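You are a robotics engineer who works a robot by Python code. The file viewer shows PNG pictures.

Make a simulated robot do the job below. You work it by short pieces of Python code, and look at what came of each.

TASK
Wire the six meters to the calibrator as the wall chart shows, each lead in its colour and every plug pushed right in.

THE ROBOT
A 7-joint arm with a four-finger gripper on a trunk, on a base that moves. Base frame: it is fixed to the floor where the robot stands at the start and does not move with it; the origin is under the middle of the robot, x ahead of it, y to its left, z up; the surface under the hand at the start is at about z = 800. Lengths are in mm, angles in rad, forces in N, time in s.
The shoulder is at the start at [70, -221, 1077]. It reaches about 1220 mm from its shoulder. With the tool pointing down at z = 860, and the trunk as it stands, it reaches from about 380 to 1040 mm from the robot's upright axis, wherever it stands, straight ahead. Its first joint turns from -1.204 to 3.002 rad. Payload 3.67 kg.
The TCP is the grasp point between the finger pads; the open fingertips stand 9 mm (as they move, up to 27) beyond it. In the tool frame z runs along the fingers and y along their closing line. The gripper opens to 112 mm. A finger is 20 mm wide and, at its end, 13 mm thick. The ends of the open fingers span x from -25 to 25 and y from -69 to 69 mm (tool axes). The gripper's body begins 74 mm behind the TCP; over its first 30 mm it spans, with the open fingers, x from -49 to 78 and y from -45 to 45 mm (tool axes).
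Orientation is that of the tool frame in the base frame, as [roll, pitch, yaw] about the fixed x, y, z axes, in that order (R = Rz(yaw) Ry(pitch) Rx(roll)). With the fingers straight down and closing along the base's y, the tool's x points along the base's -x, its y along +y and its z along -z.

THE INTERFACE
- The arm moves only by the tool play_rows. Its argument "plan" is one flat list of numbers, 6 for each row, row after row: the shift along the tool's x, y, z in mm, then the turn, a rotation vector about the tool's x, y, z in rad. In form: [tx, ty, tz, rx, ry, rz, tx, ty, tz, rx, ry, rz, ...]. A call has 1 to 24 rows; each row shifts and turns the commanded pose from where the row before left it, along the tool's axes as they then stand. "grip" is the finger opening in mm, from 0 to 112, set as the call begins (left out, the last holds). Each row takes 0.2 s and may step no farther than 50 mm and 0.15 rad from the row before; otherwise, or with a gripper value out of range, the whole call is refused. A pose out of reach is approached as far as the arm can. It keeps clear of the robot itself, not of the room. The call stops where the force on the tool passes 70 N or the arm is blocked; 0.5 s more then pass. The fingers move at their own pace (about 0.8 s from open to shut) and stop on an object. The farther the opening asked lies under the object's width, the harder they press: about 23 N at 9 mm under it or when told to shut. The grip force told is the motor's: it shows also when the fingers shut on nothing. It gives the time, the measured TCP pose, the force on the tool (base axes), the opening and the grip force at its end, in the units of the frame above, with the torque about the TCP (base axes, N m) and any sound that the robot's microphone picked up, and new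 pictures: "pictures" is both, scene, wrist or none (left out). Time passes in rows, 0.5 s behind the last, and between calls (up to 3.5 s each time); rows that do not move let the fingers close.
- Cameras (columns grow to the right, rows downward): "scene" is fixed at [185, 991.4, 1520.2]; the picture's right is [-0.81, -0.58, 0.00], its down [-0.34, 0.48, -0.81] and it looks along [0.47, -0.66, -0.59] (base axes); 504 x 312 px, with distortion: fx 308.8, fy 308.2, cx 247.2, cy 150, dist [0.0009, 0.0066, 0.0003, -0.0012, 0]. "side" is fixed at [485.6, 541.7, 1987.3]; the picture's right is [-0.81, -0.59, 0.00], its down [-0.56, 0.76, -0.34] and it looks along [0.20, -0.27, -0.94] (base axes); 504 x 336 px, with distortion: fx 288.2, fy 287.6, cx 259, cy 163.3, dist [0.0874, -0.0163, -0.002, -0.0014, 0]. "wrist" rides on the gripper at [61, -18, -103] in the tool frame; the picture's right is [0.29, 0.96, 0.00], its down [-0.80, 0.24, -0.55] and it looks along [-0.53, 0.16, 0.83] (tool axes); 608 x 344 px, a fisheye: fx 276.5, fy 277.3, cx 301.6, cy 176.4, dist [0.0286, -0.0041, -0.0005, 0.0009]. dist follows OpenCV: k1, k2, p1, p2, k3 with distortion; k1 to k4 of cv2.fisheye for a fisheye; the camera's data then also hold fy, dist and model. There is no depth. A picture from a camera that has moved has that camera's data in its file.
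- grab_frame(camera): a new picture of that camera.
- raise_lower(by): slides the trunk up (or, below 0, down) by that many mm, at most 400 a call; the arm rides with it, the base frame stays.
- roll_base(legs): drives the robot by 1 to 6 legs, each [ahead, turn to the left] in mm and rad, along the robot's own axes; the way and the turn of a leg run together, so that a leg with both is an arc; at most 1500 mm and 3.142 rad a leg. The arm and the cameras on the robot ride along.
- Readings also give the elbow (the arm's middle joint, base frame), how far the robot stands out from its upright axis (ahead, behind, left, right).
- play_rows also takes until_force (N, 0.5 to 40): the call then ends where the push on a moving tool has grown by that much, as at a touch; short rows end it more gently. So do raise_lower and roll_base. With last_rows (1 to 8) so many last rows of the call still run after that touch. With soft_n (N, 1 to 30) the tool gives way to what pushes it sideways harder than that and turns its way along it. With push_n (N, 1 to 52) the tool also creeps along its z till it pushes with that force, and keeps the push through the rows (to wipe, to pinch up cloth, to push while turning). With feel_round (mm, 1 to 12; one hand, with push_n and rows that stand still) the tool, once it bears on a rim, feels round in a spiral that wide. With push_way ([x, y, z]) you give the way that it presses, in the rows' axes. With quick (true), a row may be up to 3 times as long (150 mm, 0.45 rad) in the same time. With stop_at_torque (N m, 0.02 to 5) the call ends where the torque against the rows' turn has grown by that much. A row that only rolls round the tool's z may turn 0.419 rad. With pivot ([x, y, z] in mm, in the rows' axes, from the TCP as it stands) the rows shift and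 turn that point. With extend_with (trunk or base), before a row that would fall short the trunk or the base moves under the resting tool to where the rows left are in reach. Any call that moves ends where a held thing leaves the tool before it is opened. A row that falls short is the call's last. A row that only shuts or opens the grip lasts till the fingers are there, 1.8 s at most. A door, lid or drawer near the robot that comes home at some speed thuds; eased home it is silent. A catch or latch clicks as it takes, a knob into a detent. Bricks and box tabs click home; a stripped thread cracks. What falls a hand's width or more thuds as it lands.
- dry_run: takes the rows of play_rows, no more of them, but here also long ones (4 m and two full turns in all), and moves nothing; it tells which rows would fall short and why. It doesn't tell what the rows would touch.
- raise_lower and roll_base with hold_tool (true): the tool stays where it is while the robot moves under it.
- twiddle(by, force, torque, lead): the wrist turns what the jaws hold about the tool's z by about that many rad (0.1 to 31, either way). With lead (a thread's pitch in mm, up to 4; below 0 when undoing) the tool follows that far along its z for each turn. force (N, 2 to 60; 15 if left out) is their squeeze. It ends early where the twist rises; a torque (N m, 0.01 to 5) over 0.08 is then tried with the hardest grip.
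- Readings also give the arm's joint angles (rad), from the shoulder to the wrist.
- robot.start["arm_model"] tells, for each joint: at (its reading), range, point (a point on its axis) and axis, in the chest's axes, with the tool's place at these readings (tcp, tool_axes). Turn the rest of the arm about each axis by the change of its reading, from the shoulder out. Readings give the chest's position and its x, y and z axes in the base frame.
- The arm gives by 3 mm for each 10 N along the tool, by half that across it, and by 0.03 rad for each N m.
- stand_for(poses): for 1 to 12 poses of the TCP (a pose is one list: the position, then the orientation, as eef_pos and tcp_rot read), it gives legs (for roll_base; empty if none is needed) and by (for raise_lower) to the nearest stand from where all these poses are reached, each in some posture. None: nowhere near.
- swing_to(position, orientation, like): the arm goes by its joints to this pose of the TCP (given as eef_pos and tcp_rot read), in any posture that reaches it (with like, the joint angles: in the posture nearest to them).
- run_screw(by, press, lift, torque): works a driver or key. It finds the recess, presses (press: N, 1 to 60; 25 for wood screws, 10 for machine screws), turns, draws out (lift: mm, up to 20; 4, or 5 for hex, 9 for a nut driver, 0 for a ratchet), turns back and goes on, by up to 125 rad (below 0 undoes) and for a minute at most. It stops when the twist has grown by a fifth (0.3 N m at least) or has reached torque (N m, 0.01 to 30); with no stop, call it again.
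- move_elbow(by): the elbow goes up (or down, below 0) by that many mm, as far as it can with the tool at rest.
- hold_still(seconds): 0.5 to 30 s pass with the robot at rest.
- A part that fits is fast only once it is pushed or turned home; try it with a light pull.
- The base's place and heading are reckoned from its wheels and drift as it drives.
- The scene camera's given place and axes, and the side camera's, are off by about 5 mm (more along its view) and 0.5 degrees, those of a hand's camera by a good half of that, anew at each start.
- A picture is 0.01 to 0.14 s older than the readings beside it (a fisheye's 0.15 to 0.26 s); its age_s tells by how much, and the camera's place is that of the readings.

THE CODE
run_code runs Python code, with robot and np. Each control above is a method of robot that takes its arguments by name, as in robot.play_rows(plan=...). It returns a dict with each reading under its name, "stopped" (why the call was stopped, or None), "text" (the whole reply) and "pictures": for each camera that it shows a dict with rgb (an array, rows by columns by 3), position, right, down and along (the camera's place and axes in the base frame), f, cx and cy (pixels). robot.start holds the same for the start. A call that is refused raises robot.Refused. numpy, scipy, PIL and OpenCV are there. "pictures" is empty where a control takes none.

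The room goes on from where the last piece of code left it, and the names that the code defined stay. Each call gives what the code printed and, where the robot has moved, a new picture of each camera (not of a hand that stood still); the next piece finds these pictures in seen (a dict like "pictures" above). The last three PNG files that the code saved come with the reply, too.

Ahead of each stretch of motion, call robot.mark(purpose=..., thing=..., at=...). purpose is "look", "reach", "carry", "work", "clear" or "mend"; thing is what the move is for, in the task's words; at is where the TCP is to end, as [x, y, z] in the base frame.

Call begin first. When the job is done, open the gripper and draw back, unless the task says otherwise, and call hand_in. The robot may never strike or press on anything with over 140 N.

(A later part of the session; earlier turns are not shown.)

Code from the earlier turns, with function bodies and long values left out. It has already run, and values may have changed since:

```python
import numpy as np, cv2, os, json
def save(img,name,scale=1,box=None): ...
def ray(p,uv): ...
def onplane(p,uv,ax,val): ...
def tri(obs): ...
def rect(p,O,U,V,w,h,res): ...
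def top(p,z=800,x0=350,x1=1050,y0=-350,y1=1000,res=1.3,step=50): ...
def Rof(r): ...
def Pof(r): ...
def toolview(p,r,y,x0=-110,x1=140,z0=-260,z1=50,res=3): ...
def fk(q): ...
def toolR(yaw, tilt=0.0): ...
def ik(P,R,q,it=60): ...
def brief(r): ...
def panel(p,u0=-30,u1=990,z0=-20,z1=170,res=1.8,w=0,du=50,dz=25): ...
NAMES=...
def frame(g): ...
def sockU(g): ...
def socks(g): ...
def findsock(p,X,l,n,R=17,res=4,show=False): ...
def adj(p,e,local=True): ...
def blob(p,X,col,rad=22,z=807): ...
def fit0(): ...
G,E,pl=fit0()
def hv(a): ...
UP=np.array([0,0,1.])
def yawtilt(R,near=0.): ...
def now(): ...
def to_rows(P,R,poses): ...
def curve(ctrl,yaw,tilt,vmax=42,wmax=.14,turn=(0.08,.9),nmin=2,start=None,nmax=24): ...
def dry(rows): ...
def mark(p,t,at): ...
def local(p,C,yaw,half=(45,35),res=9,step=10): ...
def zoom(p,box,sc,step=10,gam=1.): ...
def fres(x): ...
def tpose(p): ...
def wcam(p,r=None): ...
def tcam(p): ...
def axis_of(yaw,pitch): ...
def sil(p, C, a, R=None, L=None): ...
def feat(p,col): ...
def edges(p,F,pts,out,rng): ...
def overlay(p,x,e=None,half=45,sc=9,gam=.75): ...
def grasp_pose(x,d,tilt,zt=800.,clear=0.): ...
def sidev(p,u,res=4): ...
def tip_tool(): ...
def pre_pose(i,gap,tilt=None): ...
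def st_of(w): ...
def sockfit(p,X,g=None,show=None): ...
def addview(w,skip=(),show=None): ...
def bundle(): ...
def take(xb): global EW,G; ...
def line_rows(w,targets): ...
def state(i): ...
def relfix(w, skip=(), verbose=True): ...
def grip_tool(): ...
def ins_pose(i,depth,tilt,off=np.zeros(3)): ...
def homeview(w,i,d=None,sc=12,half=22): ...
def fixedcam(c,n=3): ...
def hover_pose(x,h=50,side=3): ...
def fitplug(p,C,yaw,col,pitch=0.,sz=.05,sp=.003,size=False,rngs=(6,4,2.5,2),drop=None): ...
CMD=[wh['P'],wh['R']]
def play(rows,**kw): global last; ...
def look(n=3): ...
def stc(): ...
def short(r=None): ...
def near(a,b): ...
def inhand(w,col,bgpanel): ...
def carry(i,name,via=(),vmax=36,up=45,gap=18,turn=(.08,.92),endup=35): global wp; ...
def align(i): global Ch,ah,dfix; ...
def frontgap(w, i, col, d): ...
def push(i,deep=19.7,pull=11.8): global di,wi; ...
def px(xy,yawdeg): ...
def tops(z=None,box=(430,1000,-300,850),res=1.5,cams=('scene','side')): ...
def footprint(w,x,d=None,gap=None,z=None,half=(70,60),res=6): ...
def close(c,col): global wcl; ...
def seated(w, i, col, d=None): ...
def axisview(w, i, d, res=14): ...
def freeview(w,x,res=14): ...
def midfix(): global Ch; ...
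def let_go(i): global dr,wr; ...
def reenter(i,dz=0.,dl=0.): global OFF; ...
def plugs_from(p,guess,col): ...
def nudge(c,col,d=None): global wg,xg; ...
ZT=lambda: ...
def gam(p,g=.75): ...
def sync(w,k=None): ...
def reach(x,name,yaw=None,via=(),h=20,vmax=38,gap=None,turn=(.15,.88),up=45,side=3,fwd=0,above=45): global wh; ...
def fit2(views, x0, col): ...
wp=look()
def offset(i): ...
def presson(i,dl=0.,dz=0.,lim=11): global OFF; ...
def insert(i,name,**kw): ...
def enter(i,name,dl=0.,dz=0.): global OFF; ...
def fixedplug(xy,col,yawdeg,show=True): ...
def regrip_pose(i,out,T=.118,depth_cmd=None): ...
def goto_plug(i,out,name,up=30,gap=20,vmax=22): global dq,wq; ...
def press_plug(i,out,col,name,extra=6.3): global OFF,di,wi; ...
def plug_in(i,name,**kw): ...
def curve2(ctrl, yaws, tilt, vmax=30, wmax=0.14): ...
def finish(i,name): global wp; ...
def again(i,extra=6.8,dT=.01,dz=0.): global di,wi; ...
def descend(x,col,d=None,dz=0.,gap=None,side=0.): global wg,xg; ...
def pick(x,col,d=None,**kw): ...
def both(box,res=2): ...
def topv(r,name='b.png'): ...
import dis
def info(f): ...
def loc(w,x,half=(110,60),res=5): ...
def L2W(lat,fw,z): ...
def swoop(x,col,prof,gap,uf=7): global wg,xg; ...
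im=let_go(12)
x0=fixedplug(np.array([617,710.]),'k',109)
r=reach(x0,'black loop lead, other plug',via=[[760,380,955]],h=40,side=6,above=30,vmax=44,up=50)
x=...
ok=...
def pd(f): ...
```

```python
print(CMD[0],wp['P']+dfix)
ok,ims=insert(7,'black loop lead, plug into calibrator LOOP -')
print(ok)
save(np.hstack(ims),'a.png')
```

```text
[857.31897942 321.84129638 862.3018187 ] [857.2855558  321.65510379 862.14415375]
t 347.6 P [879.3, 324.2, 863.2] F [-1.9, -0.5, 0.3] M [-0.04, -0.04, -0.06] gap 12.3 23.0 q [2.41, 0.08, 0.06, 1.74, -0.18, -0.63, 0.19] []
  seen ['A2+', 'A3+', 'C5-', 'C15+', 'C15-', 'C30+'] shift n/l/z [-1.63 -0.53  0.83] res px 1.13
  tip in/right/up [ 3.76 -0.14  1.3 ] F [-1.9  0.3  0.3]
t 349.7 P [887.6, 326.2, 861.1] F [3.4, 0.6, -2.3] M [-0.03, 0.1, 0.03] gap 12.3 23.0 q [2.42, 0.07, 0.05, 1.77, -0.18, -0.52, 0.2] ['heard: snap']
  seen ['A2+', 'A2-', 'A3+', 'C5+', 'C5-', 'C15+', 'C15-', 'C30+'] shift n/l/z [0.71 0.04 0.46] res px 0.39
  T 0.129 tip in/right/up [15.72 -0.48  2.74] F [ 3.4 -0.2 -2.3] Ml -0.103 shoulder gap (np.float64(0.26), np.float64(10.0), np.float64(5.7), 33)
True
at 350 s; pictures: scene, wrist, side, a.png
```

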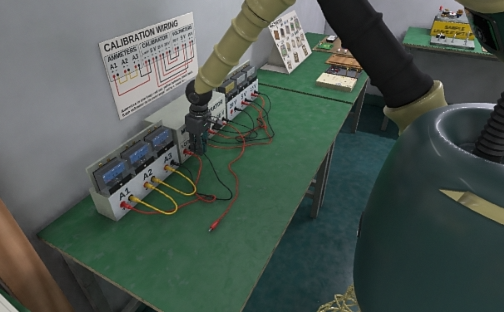

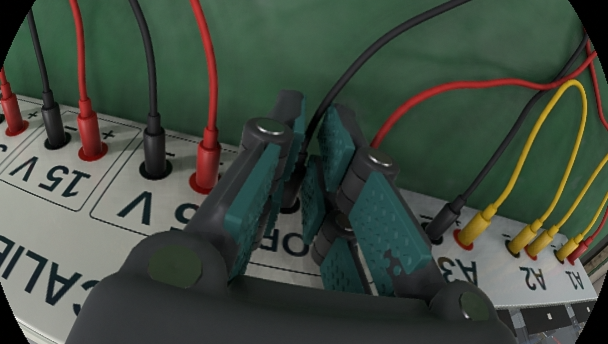

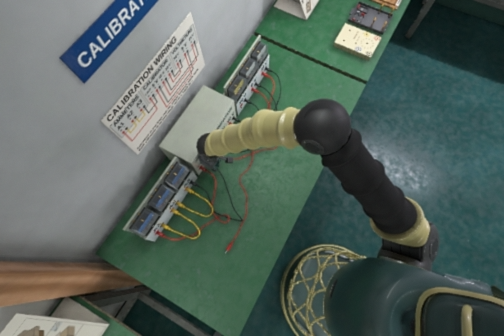

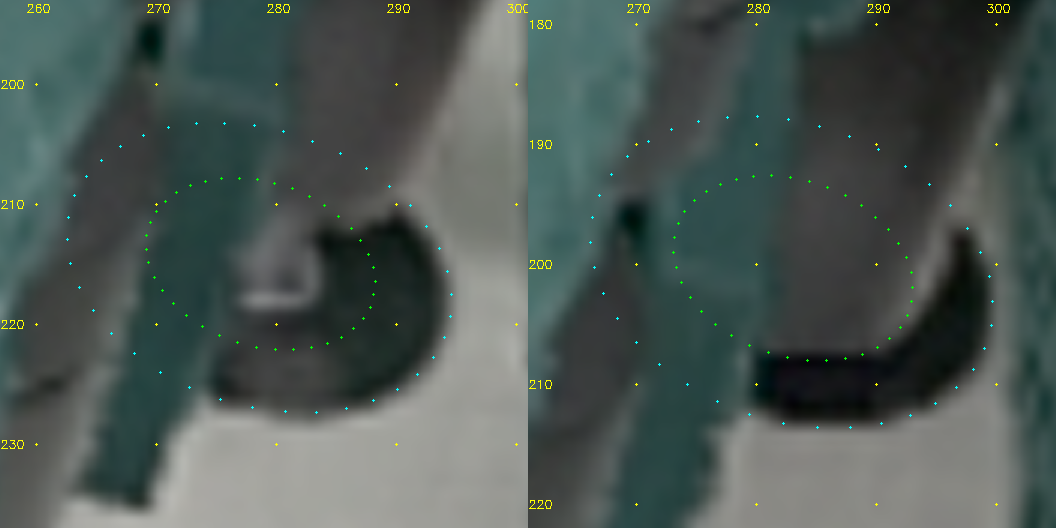

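```python
im=let_go(7)
w=look(); wL=w
dd=relfix(w)[0]
ims=[im]
for i,col in ((4,'y'),(5,'k'),(3,'y'),(8,'r'),(9,'k')):
    try:
        print(NAMES[i],frontgap(w,i,col,dd)); ims.append(axisview(w,i,dd,res=10))
    except Exception as ex: print(i,ex)
save(np.vstack([np.hstack(ims[0:2]),np.hstack(ims[2:4]),np.hstack(ims[4:6])]),'b.png')
x0=fixedplug(np.array([634,546.]),'r',94)
r=reach(x0,'red lead, last plug',via=[[750,430,945]],h=40,side=6,above=30,vmax=36,up=50)
print(r)
if r is not False:
    x,rms,e=fitplug(wh,x0[:3],x0[3],'r',rngs=(10,6,3,2))
    print(x,rms,np.degrees(x[3]))
    save(np.hstack([overlay(wh,x,e,half=60,sc=7),footprint(wh,x)]),'a.png')
    topv((580,1000,-100,620),'c.png')
```

```text
t 350.5 P [886.6, 324.7, 861.1] F [0.1, 0.0, 0.1] M [0.07, -0.01, 0.02] gap 22.0 0.2 q [2.42, 0.07, 0.05, 1.78, -0.19, -0.53, 0.2] []
  seen ['A2-', 'A3+', 'C5-', 'C15+', 'C15-', 'C30+'] shift n/l/z [-0.48 -0.84  0.49] res px 0.49
  released gap (np.float64(0.15), np.float64(9.8), np.float64(5.6), 14)
L- view from normal 44.7 e1 l/z [0.16 0.99] e2 l/z [ 0.99 -0.16] dist 163
  seen ['A2-', 'A3+', 'C5-', 'C15+', 'C15-', 'C30+'] shift n/l/z [-0.48 -0.85  0.51] res px 0.49
A3+ (np.float64(0.05), np.float64(10.0), np.float64(5.9), 37)
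A3+ view from normal 59.0 e1 l/z [0.81 0.59] e2 l/z [ 0.59 -0.81] dist 224
A3- (np.float64(-0.36), np.float64(10.1), np.float64(6.4), 6)
A3- view from normal 55.4 e1 l/z [0.74 0.67] e2 l/z [ 0.67 -0.74] dist 203
A2- (np.float64(-0.46), np.float64(9.8), np.float64(6.2), 50)
A2- view from normal 65.1 e1 l/z [0.89 0.45] e2 l/z [ 0.45 -0.89] dist 274
C5+ (np.float64(-1.18), np.float64(11.7), np.float64(8.8), 3)
C5+ view from normal 45.1 e1 l/z [-0.23  0.97] e2 l/z [0.97 0.23] dist 164
C5- (np.float64(0.77), np.float64(10.3), np.float64(5.5), 15)
C5- view from normal 47.8 e1 l/z [-0.46  0.89] e2 l/z [0.89 0.46] dist 172
  blobs [634.68944525 542.11522772 807.        ] [634.12293814 542.14013667 807.        ]
t 354.1 P [643.4, 517.5, 867.1] F [0.4, 0.0, -0.4] M [0.01, -0.01, 0.0] gap 22.0 0.0 q [2.51, 0.05, 0.52, 2.12, -0.62, -0.54, -0.51] []
  track err [ 0.88 -0.12 -1.  ] [-0.0025  0.0005  0.0037]
True
[634.66429001 543.79959385 806.93871663   1.64144586  -0.00015631   5.86065144  24.99589136] (0.23, 32) 94.04791981837992
at 354 s; pictures: scene, wrist, side, b.png, a.png, c.png
```

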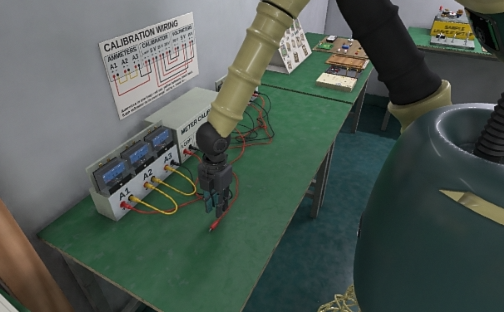

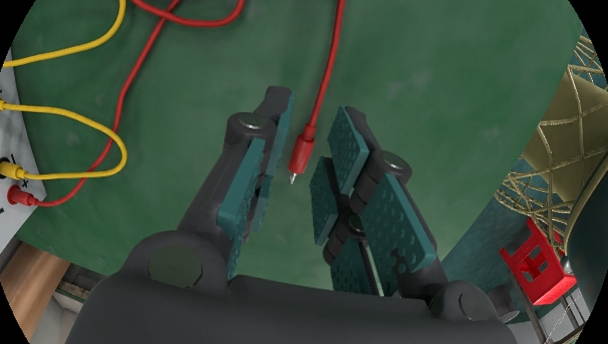

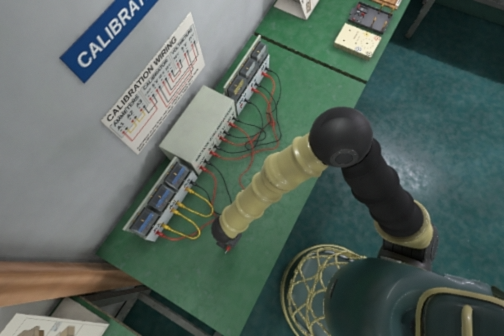

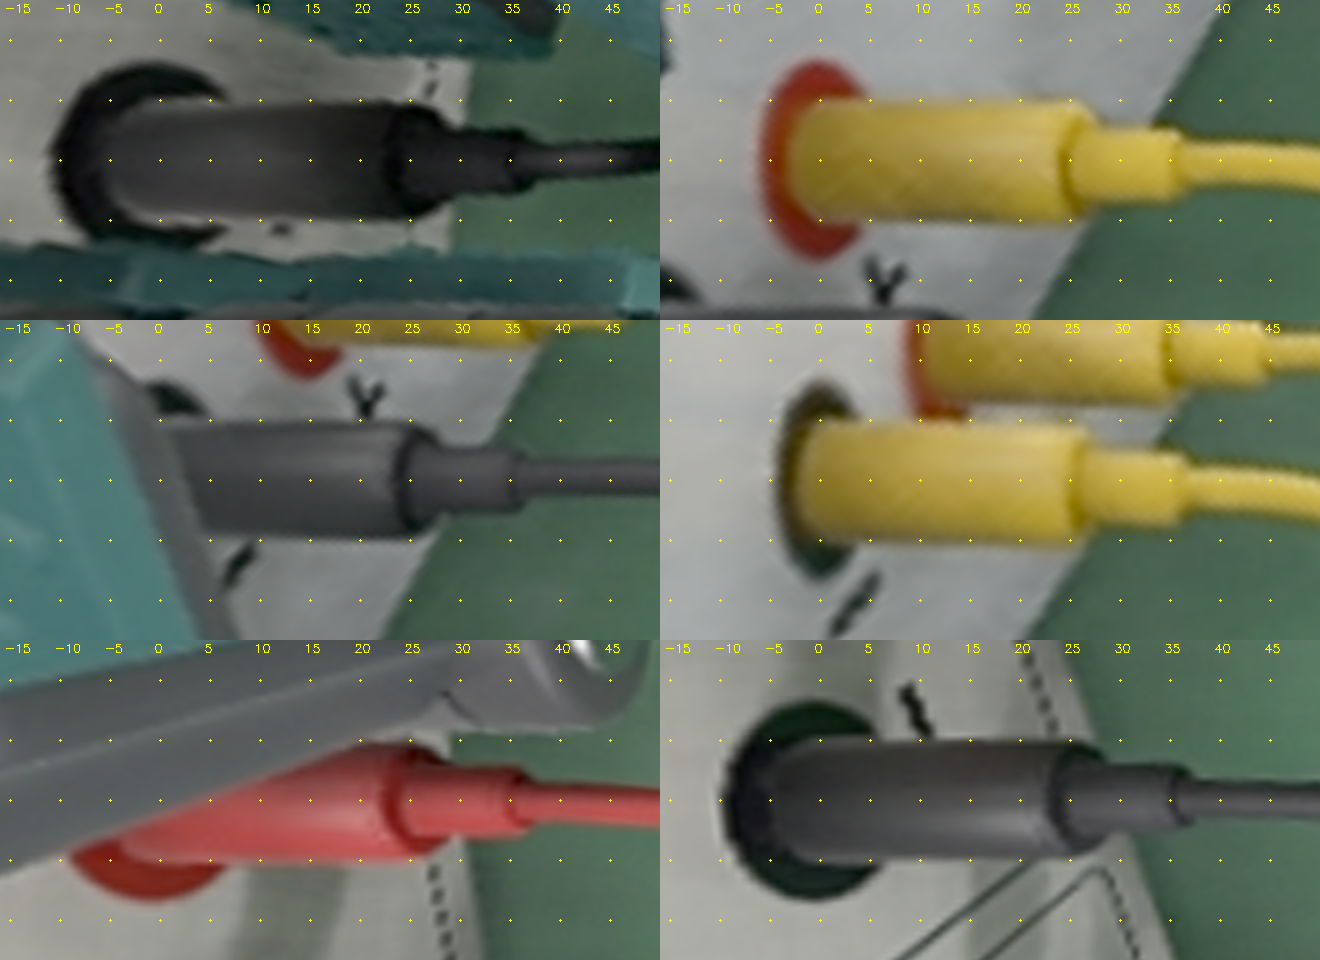

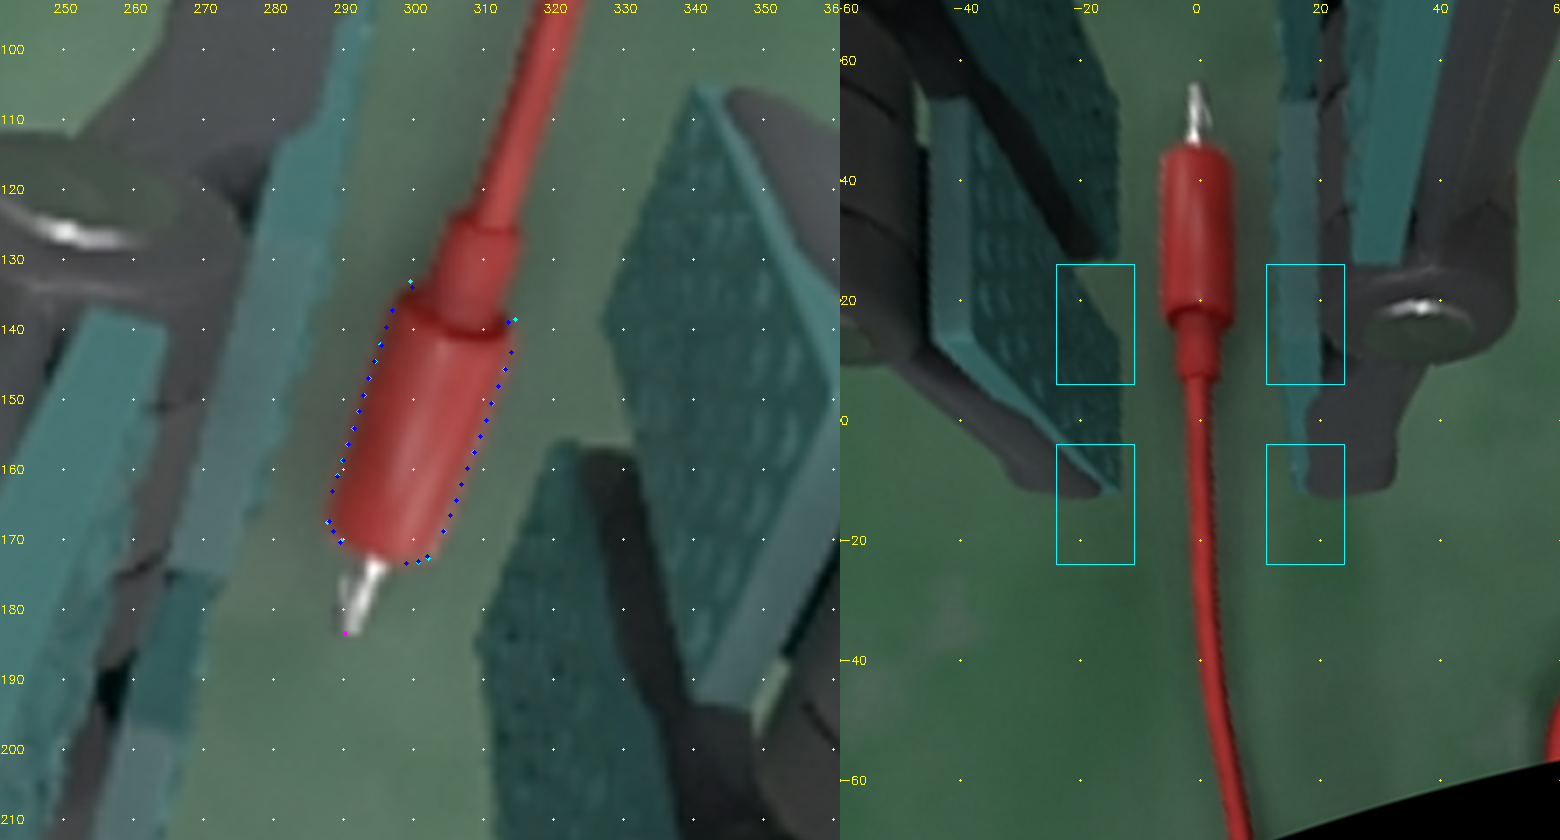

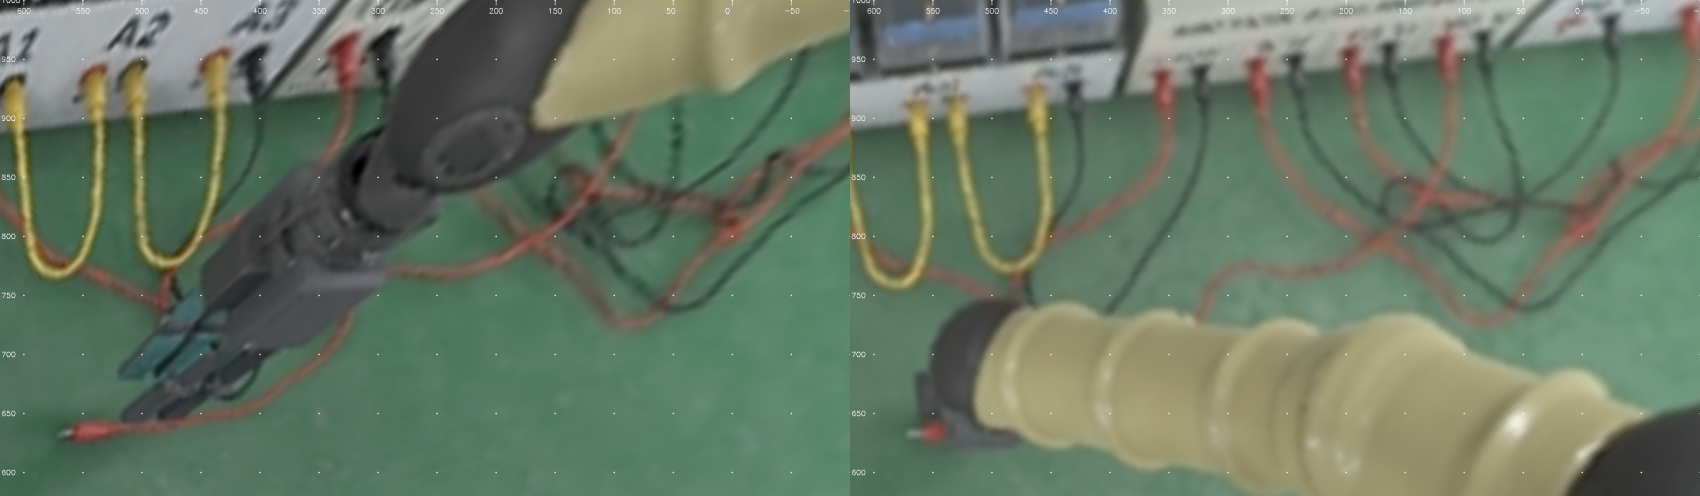

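```python
ok=pick(x,'r')
print(ok)
if ok:
    ok=plug_in(14,'red lead, plug into meter 30 V +',via=[[640,380,960],[700,70,970],[845,8,950]],vmax=38,up=80,endup=40)
    print(ok)
    topv((520,1000,-240,480),'b.png')
```

```text
t 355.4 P [637.5, 516.0, 828.4] F [-0.6, 0.3, -0.4] M [0.02, -0.02, -0.01] gap 22.0 0.1 q [2.46, 0.01, 0.49, 2.13, -0.66, -0.46, -0.47] []
  plug in tool [-26.94  -0.06  22.61] (0.2, 31) dyaw 0.0 z 828.45 aim 828.21
t 355.9 P [637.8, 515.7, 828.2] F [-0.3, 0.1, -0.2] M [-0.01, -0.01, 0.03] gap 12.4 22.6 q [2.46, 0.01, 0.49, 2.13, -0.66, -0.46, -0.47] []
  held [-27.33   0.    22.75] 0.041 zoff 0.16 fz 0.18 by picture [-28.02  -0.49  22.77] [-0.999 -0.006  0.041]
True
t 360.8 P [894.3, 15.5, 864.6] F [-0.2, 0.1, -1.4] M [0.0, 0.04, 0.01] gap 12.4 22.4 q [2.47, 0.48, -0.16, 1.66, -0.38, -0.71, -0.1] []
  seen ['V30+', 'V5+', 'V5-', 'V15+', 'V15-'] shift n/l/z [-0.9   0.12 -0.9 ] res px 1.19
  in hand [-27.86  -0.54  22.77] [-0.999 -0.006  0.041] was [-27.33   0.    22.75]
  track err [ 0.73 -0.75  1.45] [ 0.0009 -0.0001 -0.0004]
t 362.6 P [913.5, 19.7, 865.1] F [-3.5, -2.3, -0.7] M [-0.05, 0.14, -0.1] gap 12.4 22.6 q [2.43, 0.47, -0.14, 1.6, -0.36, -0.74, -0.1] []
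  seen ['C5+', 'C5-', 'C15+', 'C15-', 'V5+', 'V5-', 'V15+'] shift n/l/z [-0.88 -0.62  0.01] res px 0.6
  tip in/right/up [ 2.43 -0.62  1.15] F [-3.8  1.9 -0.7]
t 364.8 P [924.6, 21.0, 861.9] F [3.9, -2.4, -2.2] M [-0.1, 0.07, -0.11] gap 12.4 22.8 q [2.44, 0.47, -0.14, 1.61, -0.37, -0.67, -0.1] ['heard: snap']
  seen ['C5+', 'C5-', 'C15+', 'C15-', 'V5+', 'V5-', 'V15+'] shift n/l/z [-0.46 -0.85  0.65] res px 0.32
  T 0.102 tip in/right/up [14.43 -0.61  2.47] F [ 3.6  2.9 -2.2] Ml -0.082 shoulder gap (np.float64(0.15), np.float64(10.0), np.float64(5.8), 19)
True
at 365 s; pictures: scene, wrist, side, a.png, b.png
```

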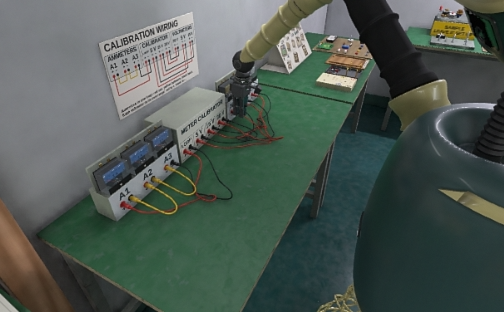

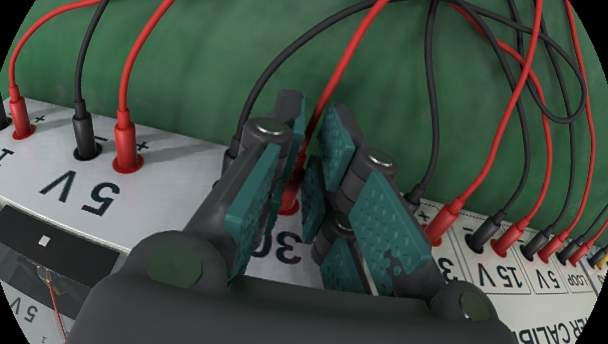

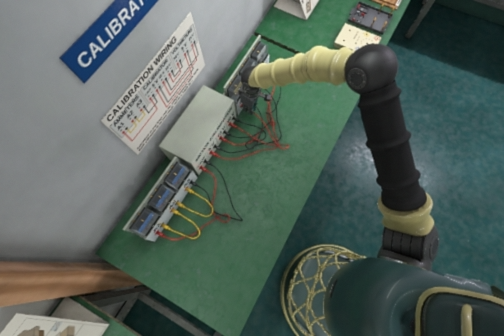

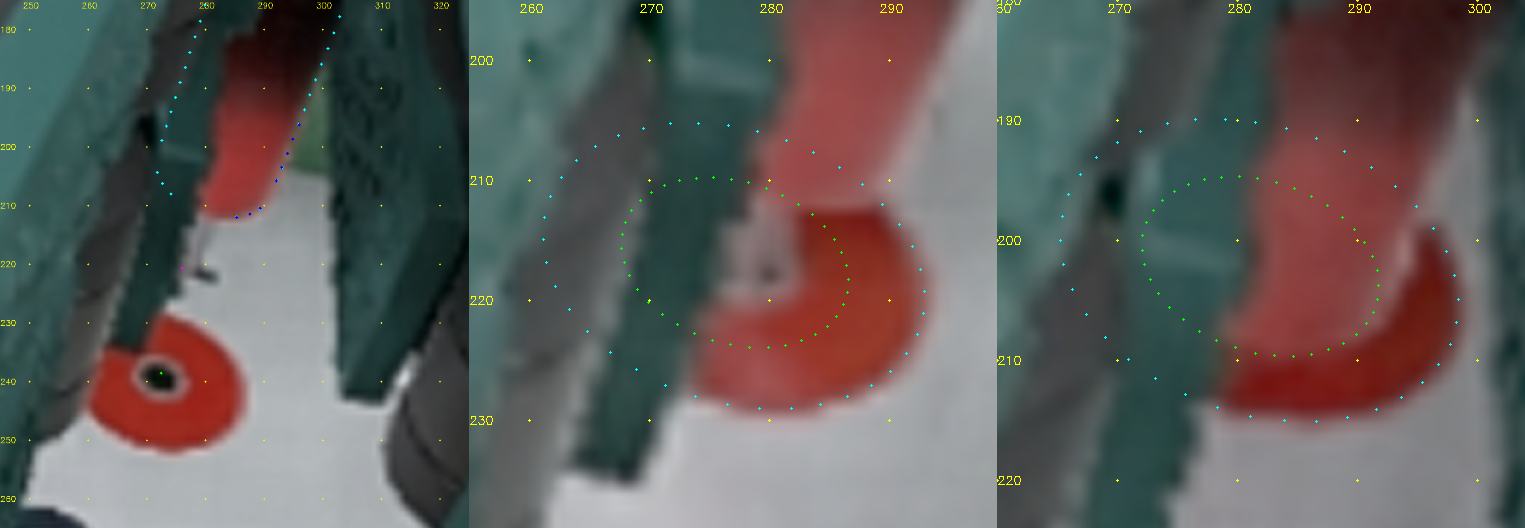

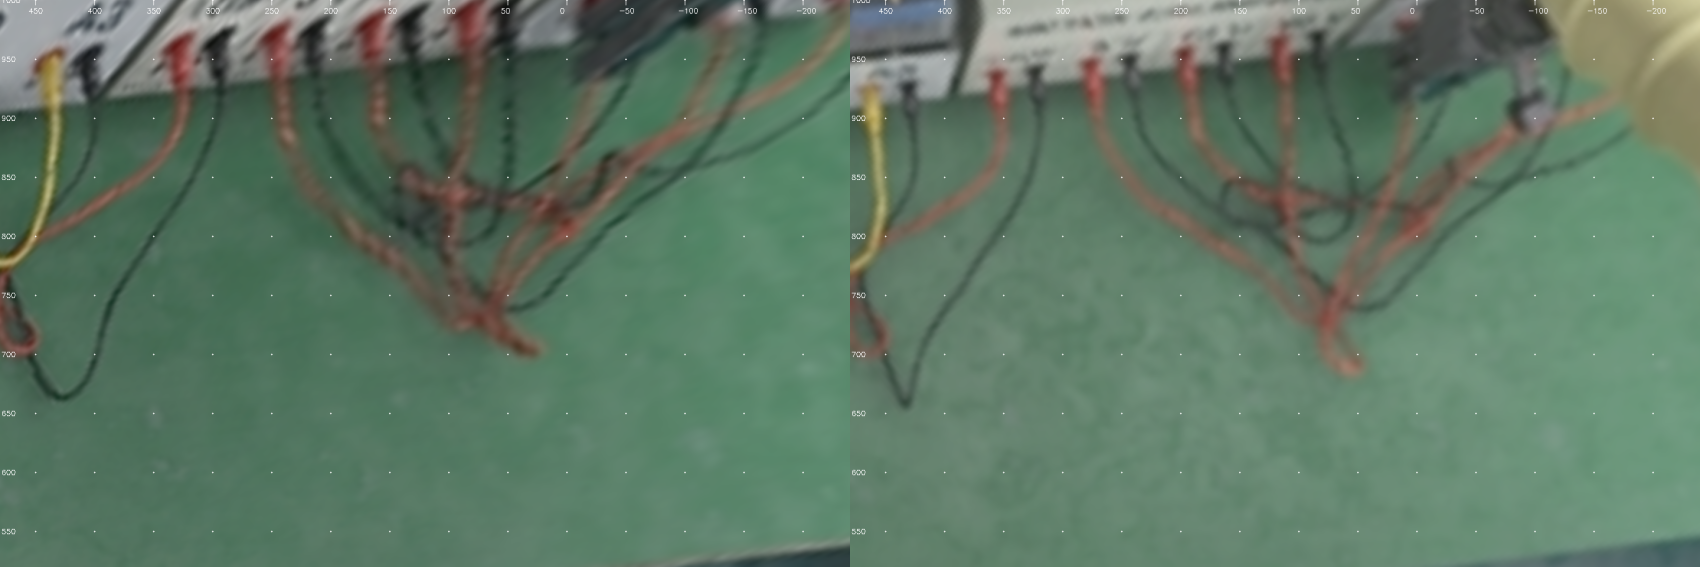

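```python
im=let_go(14)
w=look(); wV=w
dd=relfix(w)[0]
COL='ryyyyk'+'rk'*7
ims=[im]
for i in (16,17,18,12,11,10,9,8):
    try:
        print(NAMES[i],frontgap(w,i,COL[i],dd)); ims.append(axisview(w,i,dd,res=10))
    except Exception as ex: print(i,ex); ims.append(np.zeros_like(im))
g_=np.vstack([np.hstack(ims[0:3]),np.hstack(ims[3:6]),np.hstack(ims[6:9])])
save(cv2.resize(g_,None,fx=0.85,fy=0.85,interpolation=cv2.INTER_AREA),'b.png')
```

```text
t 366.2 P [924.2, 21.2, 862.2] F [0.3, -0.7, -0.4] M [-0.02, 0.04, 0.01] gap 22.1 0.1 q [2.44, 0.48, -0.14, 1.61, -0.37, -0.67, -0.1] []
  seen ['C5+', 'C5-', 'C15+', 'C15-', 'V5+', 'V5-', 'V15+'] shift n/l/z [-0.55 -0.57  0.49] res px 0.36
  released gap (np.float64(-0.05), np.float64(9.9), np.float64(5.9), 16)
V30+ view from normal 45.8 e1 l/z [0.15 0.99] e2 l/z [ 0.99 -0.15] dist 163
  seen ['C5+', 'C5-', 'C15+', 'C15-', 'V5+', 'V5-', 'V15+'] shift n/l/z [-0.55 -0.54  0.51] res px 0.37
V5+ (np.float64(1.03), np.float64(10.1), np.float64(5.0), 11)
V5+ view from normal 51.2 e1 l/z [-0.57  0.82] e2 l/z [0.82 0.57] dist 181
V5- (np.float64(0.15), np.float64(9.9), np.float64(5.7), 15)
V5- view from normal 54.9 e1 l/z [-0.7   0.72] e2 l/z [0.72 0.7 ] dist 197
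V15+ (np.float64(-1.82), np.float64(9.9), np.float64(7.7), 10)
V15+ view from normal 61.9 e1 l/z [-0.84  0.54] e2 l/z [0.54 0.84] dist 241
C30+ (np.float64(-1.33), np.float64(10.3), np.float64(7.6), 6)
C30+ view from normal 55.9 e1 l/z [0.73 0.69] e2 l/z [ 0.69 -0.73] dist 203
C15- (np.float64(-0.05), np.float64(10.5), np.float64(6.5), 22)
C15- view from normal 60.9 e1 l/z [0.82 0.57] e2 l/z [ 0.57 -0.82] dist 233
C15+ (np.float64(-0.64), np.float64(10.2), np.float64(6.8), 13)
C15+ view from normal 63.8 e1 l/z [0.87 0.5 ] e2 l/z [ 0.5  -0.87] dist 257
C5- (np.float64(-0.44), np.float64(10.2), np.float64(6.6), 22)
C5- view from normal 67.3 e1 l/z [0.91 0.43] e2 l/z [ 0.43 -0.91] dist 294
C5+ (np.float64(-0.83), np.float64(10.0), np.float64(6.8), 17)
C5+ view from normal 69.3 e1 l/z [0.92 0.38] e2 l/z [ 0.38 -0.92] dist 322
at 366 s; pictures: scene, wrist, side, b.png
```

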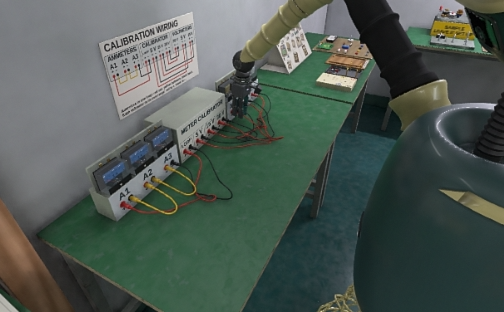

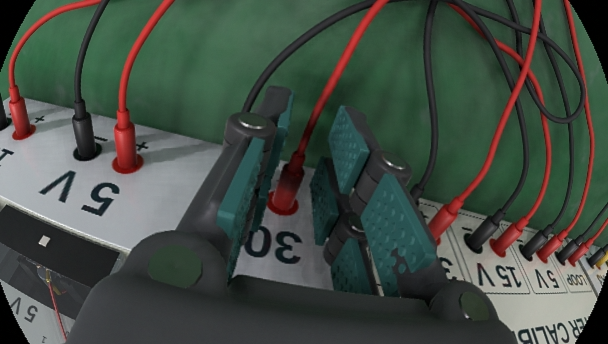

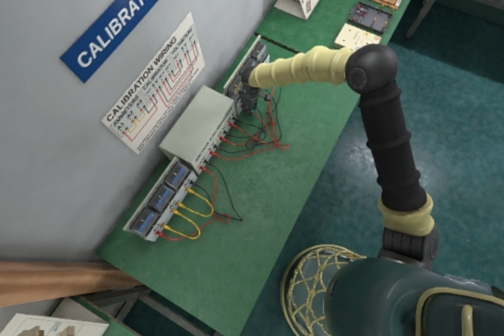

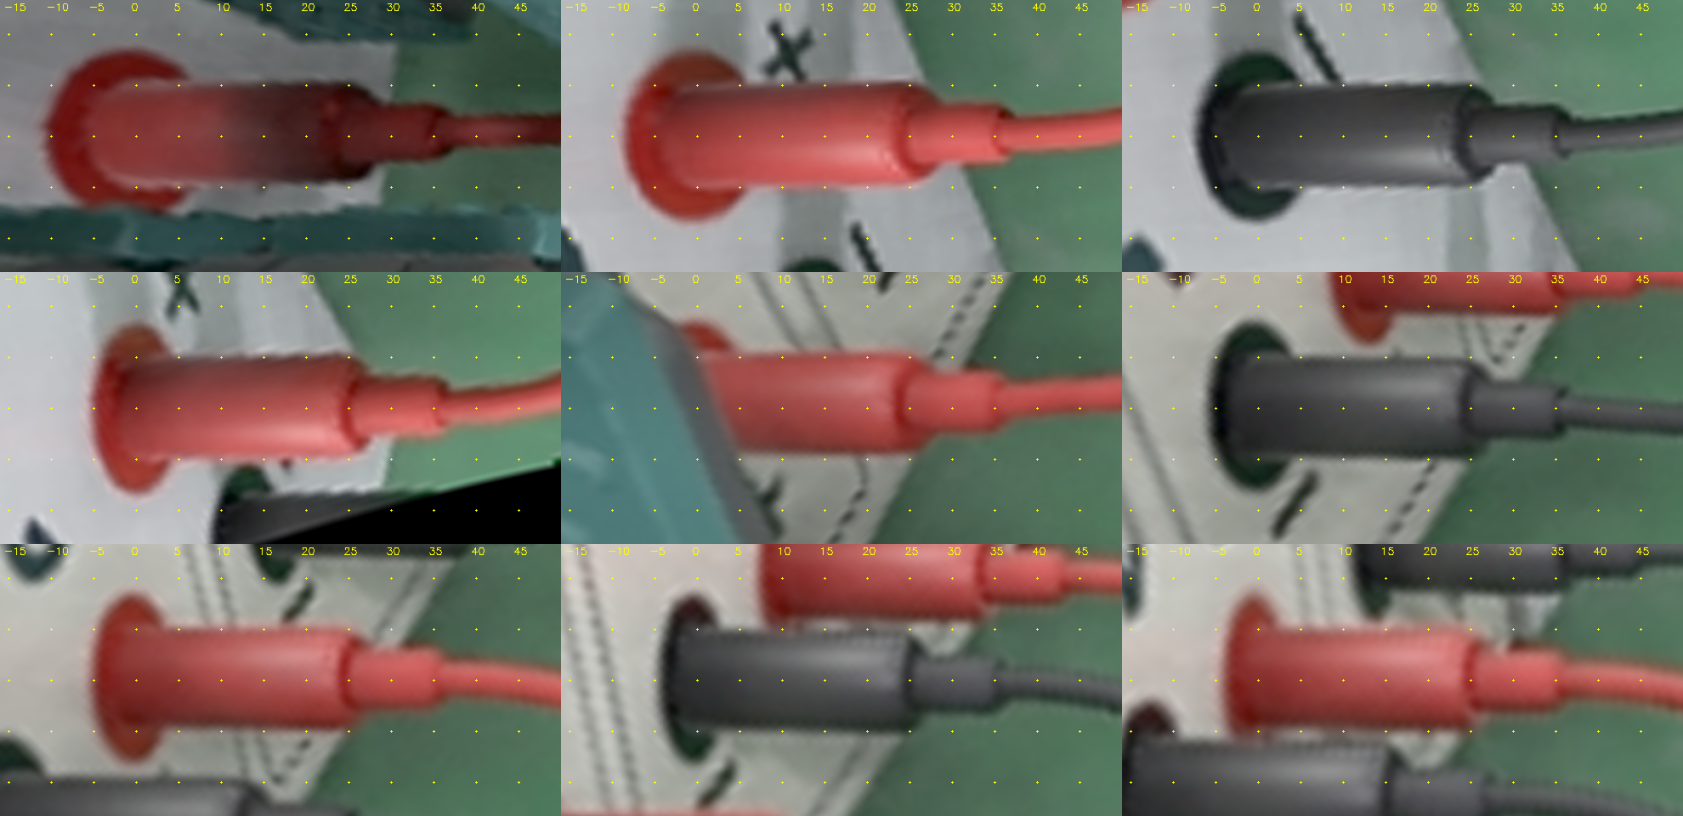

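```python
o_,l_,n_=frame(G)
P0=CMD[0].copy()
Pend=np.array([760.,150.,1030.])
mark('clear','leads',Pend)
rows,ps=curve([P0+UP*60-n_*3,P0+UP*110-n_*45,Pend],G[2],0.25,vmax=30,start=stc(),turn=(0.2,0.95))
print(len(rows),np.round([p[0] for p in ps],0))
print(dry(rows))
k=next(j for j,p in enumerate(ps) if p[0][2]>P0[2]+55)+1
play(rows[:k]); play(rows[k:],grip=90); short()
wF=look()
save(cv2.resize(gam(wF)['rgb'].astype(np.uint8),None,fx=2.5,fy=2.5,interpolation=cv2.INTER_CUBIC),'a.png')
```

```text
13 [[ 921.   21.  867.]
 [ 919.   21.  881.]
 [ 912.   22.  904.]
 [ 899.   27.  929.]
 [ 881.   36.  950.]
 [ 863.   49.  967.]
 [ 844.   65.  982.]
 [ 825.   82.  994.]
 [ 806.  100. 1006.]
 [ 787.  120. 1016.]
 [ 772.  136. 1024.]
 [ 763.  147. 1029.]
 [ 760.  150. 1030.]]
every row is in reach
t 369.7 P [762.3, 149.5, 1029.5] F [0.6, 0.0, -1.0] M [0.0, 0.03, 0.02] gap 89.7 0.1 q [2.92, 0.26, -0.17, 2.11, -0.33, -0.54, 0.07] []
at 370 s; pictures: scene, wrist, side, a.png
```

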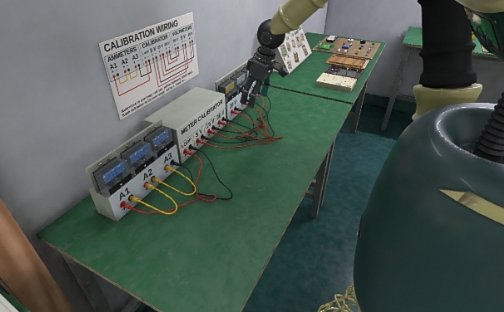

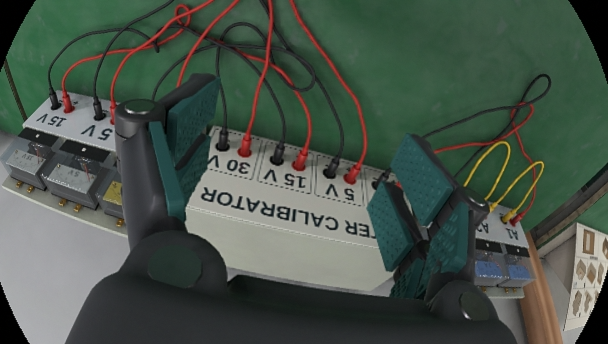

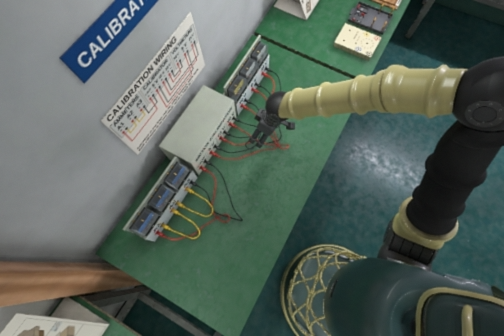

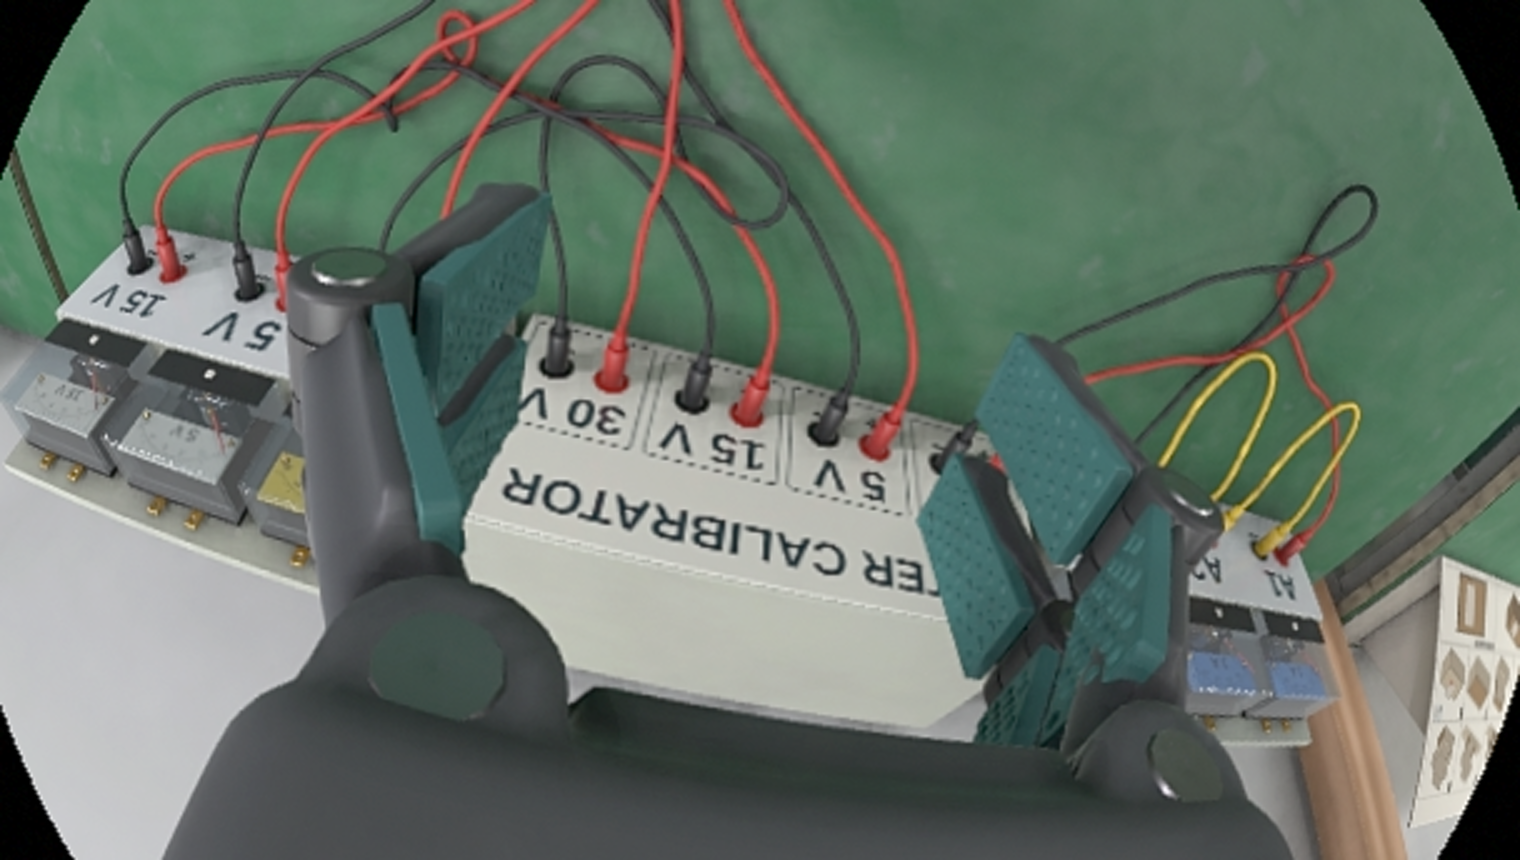

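```python
sc=fixedcam('scene',6); sd=fixedcam('side',6)
a=cv2.resize(np.clip(sc['rgb'][5:130,90:210],0,255).astype(np.uint8),None,fx=7,fy=7,interpolation=cv2.INTER_CUBIC)
b=cv2.resize(np.clip(sd['rgb'][5:160,90:215],0,255).astype(np.uint8),(706,875),interpolation=cv2.INTER_CUBIC)
save(np.hstack([a,b]),'a.png')
dF=relfix(wF)[0]
dL=relfix(wL)[0]
ims=[axisview(wL,0,dL,res=10),axisview(wL,1,dL,res=10),axisview(wL,2,dL,res=10),
     axisview(wF,0,dF,res=10),axisview(wF,13,dF,res=10),axisview(wF,12,dF,res=10),
     axisview(wF,19,dF,res=10),axisview(wF,18,dF,res=10),axisview(wF,17,dF,res=10)]
g_=np.vstack([np.hstack(ims[0:3]),np.hstack(ims[3:6]),np.hstack(ims[6:9])])
save(cv2.resize(g_,None,fx=0.85,fy=0.85,interpolation=cv2.INTER_AREA),'b.png')
c=cv2.resize(np.clip(sc['rgb'][55:235,80:300],0,255).astype(np.uint8),None,fx=6,fy=6,interpolation=cv2.INTER_CUBIC)
save(c,'c.png')
```

```text
seen ['A2-', 'A3+', 'C5-', 'C15+', 'C15-', 'C30+'] shift n/l/z [-0.48 -0.85  0.51] res px 0.49
A1+ view from normal 72.6 e1 l/z [0.95 0.31] e2 l/z [ 0.31 -0.95] dist 387
A1- view from normal 71.2 e1 l/z [0.94 0.33] e2 l/z [ 0.33 -0.94] dist 358
A2+ view from normal 67.4 e1 l/z [0.91 0.41] e2 l/z [ 0.41 -0.91] dist 301
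A1+ view from normal 64.8 e1 l/z [0.88 0.47] e2 l/z [ 0.47 -0.88] dist 638
C30- view from normal 45.4 e1 l/z [-0.2   0.98] e2 l/z [0.98 0.2 ] dist 387
C30+ view from normal 44.9 e1 l/z [-0.09  1.  ] e2 l/z [1.   0.09] dist 384
V15- view from normal 58.7 e1 l/z [-0.8  0.6] e2 l/z [0.6 0.8] dist 523
V15+ view from normal 57.2 e1 l/z [-0.77  0.64] e2 l/z [0.64 0.77] dist 502
V5- view from normal 54.0 e1 l/z [-0.69  0.72] e2 l/z [0.72 0.69] dist 462
at 370 s; pictures: a.png, b.png, c.png
```

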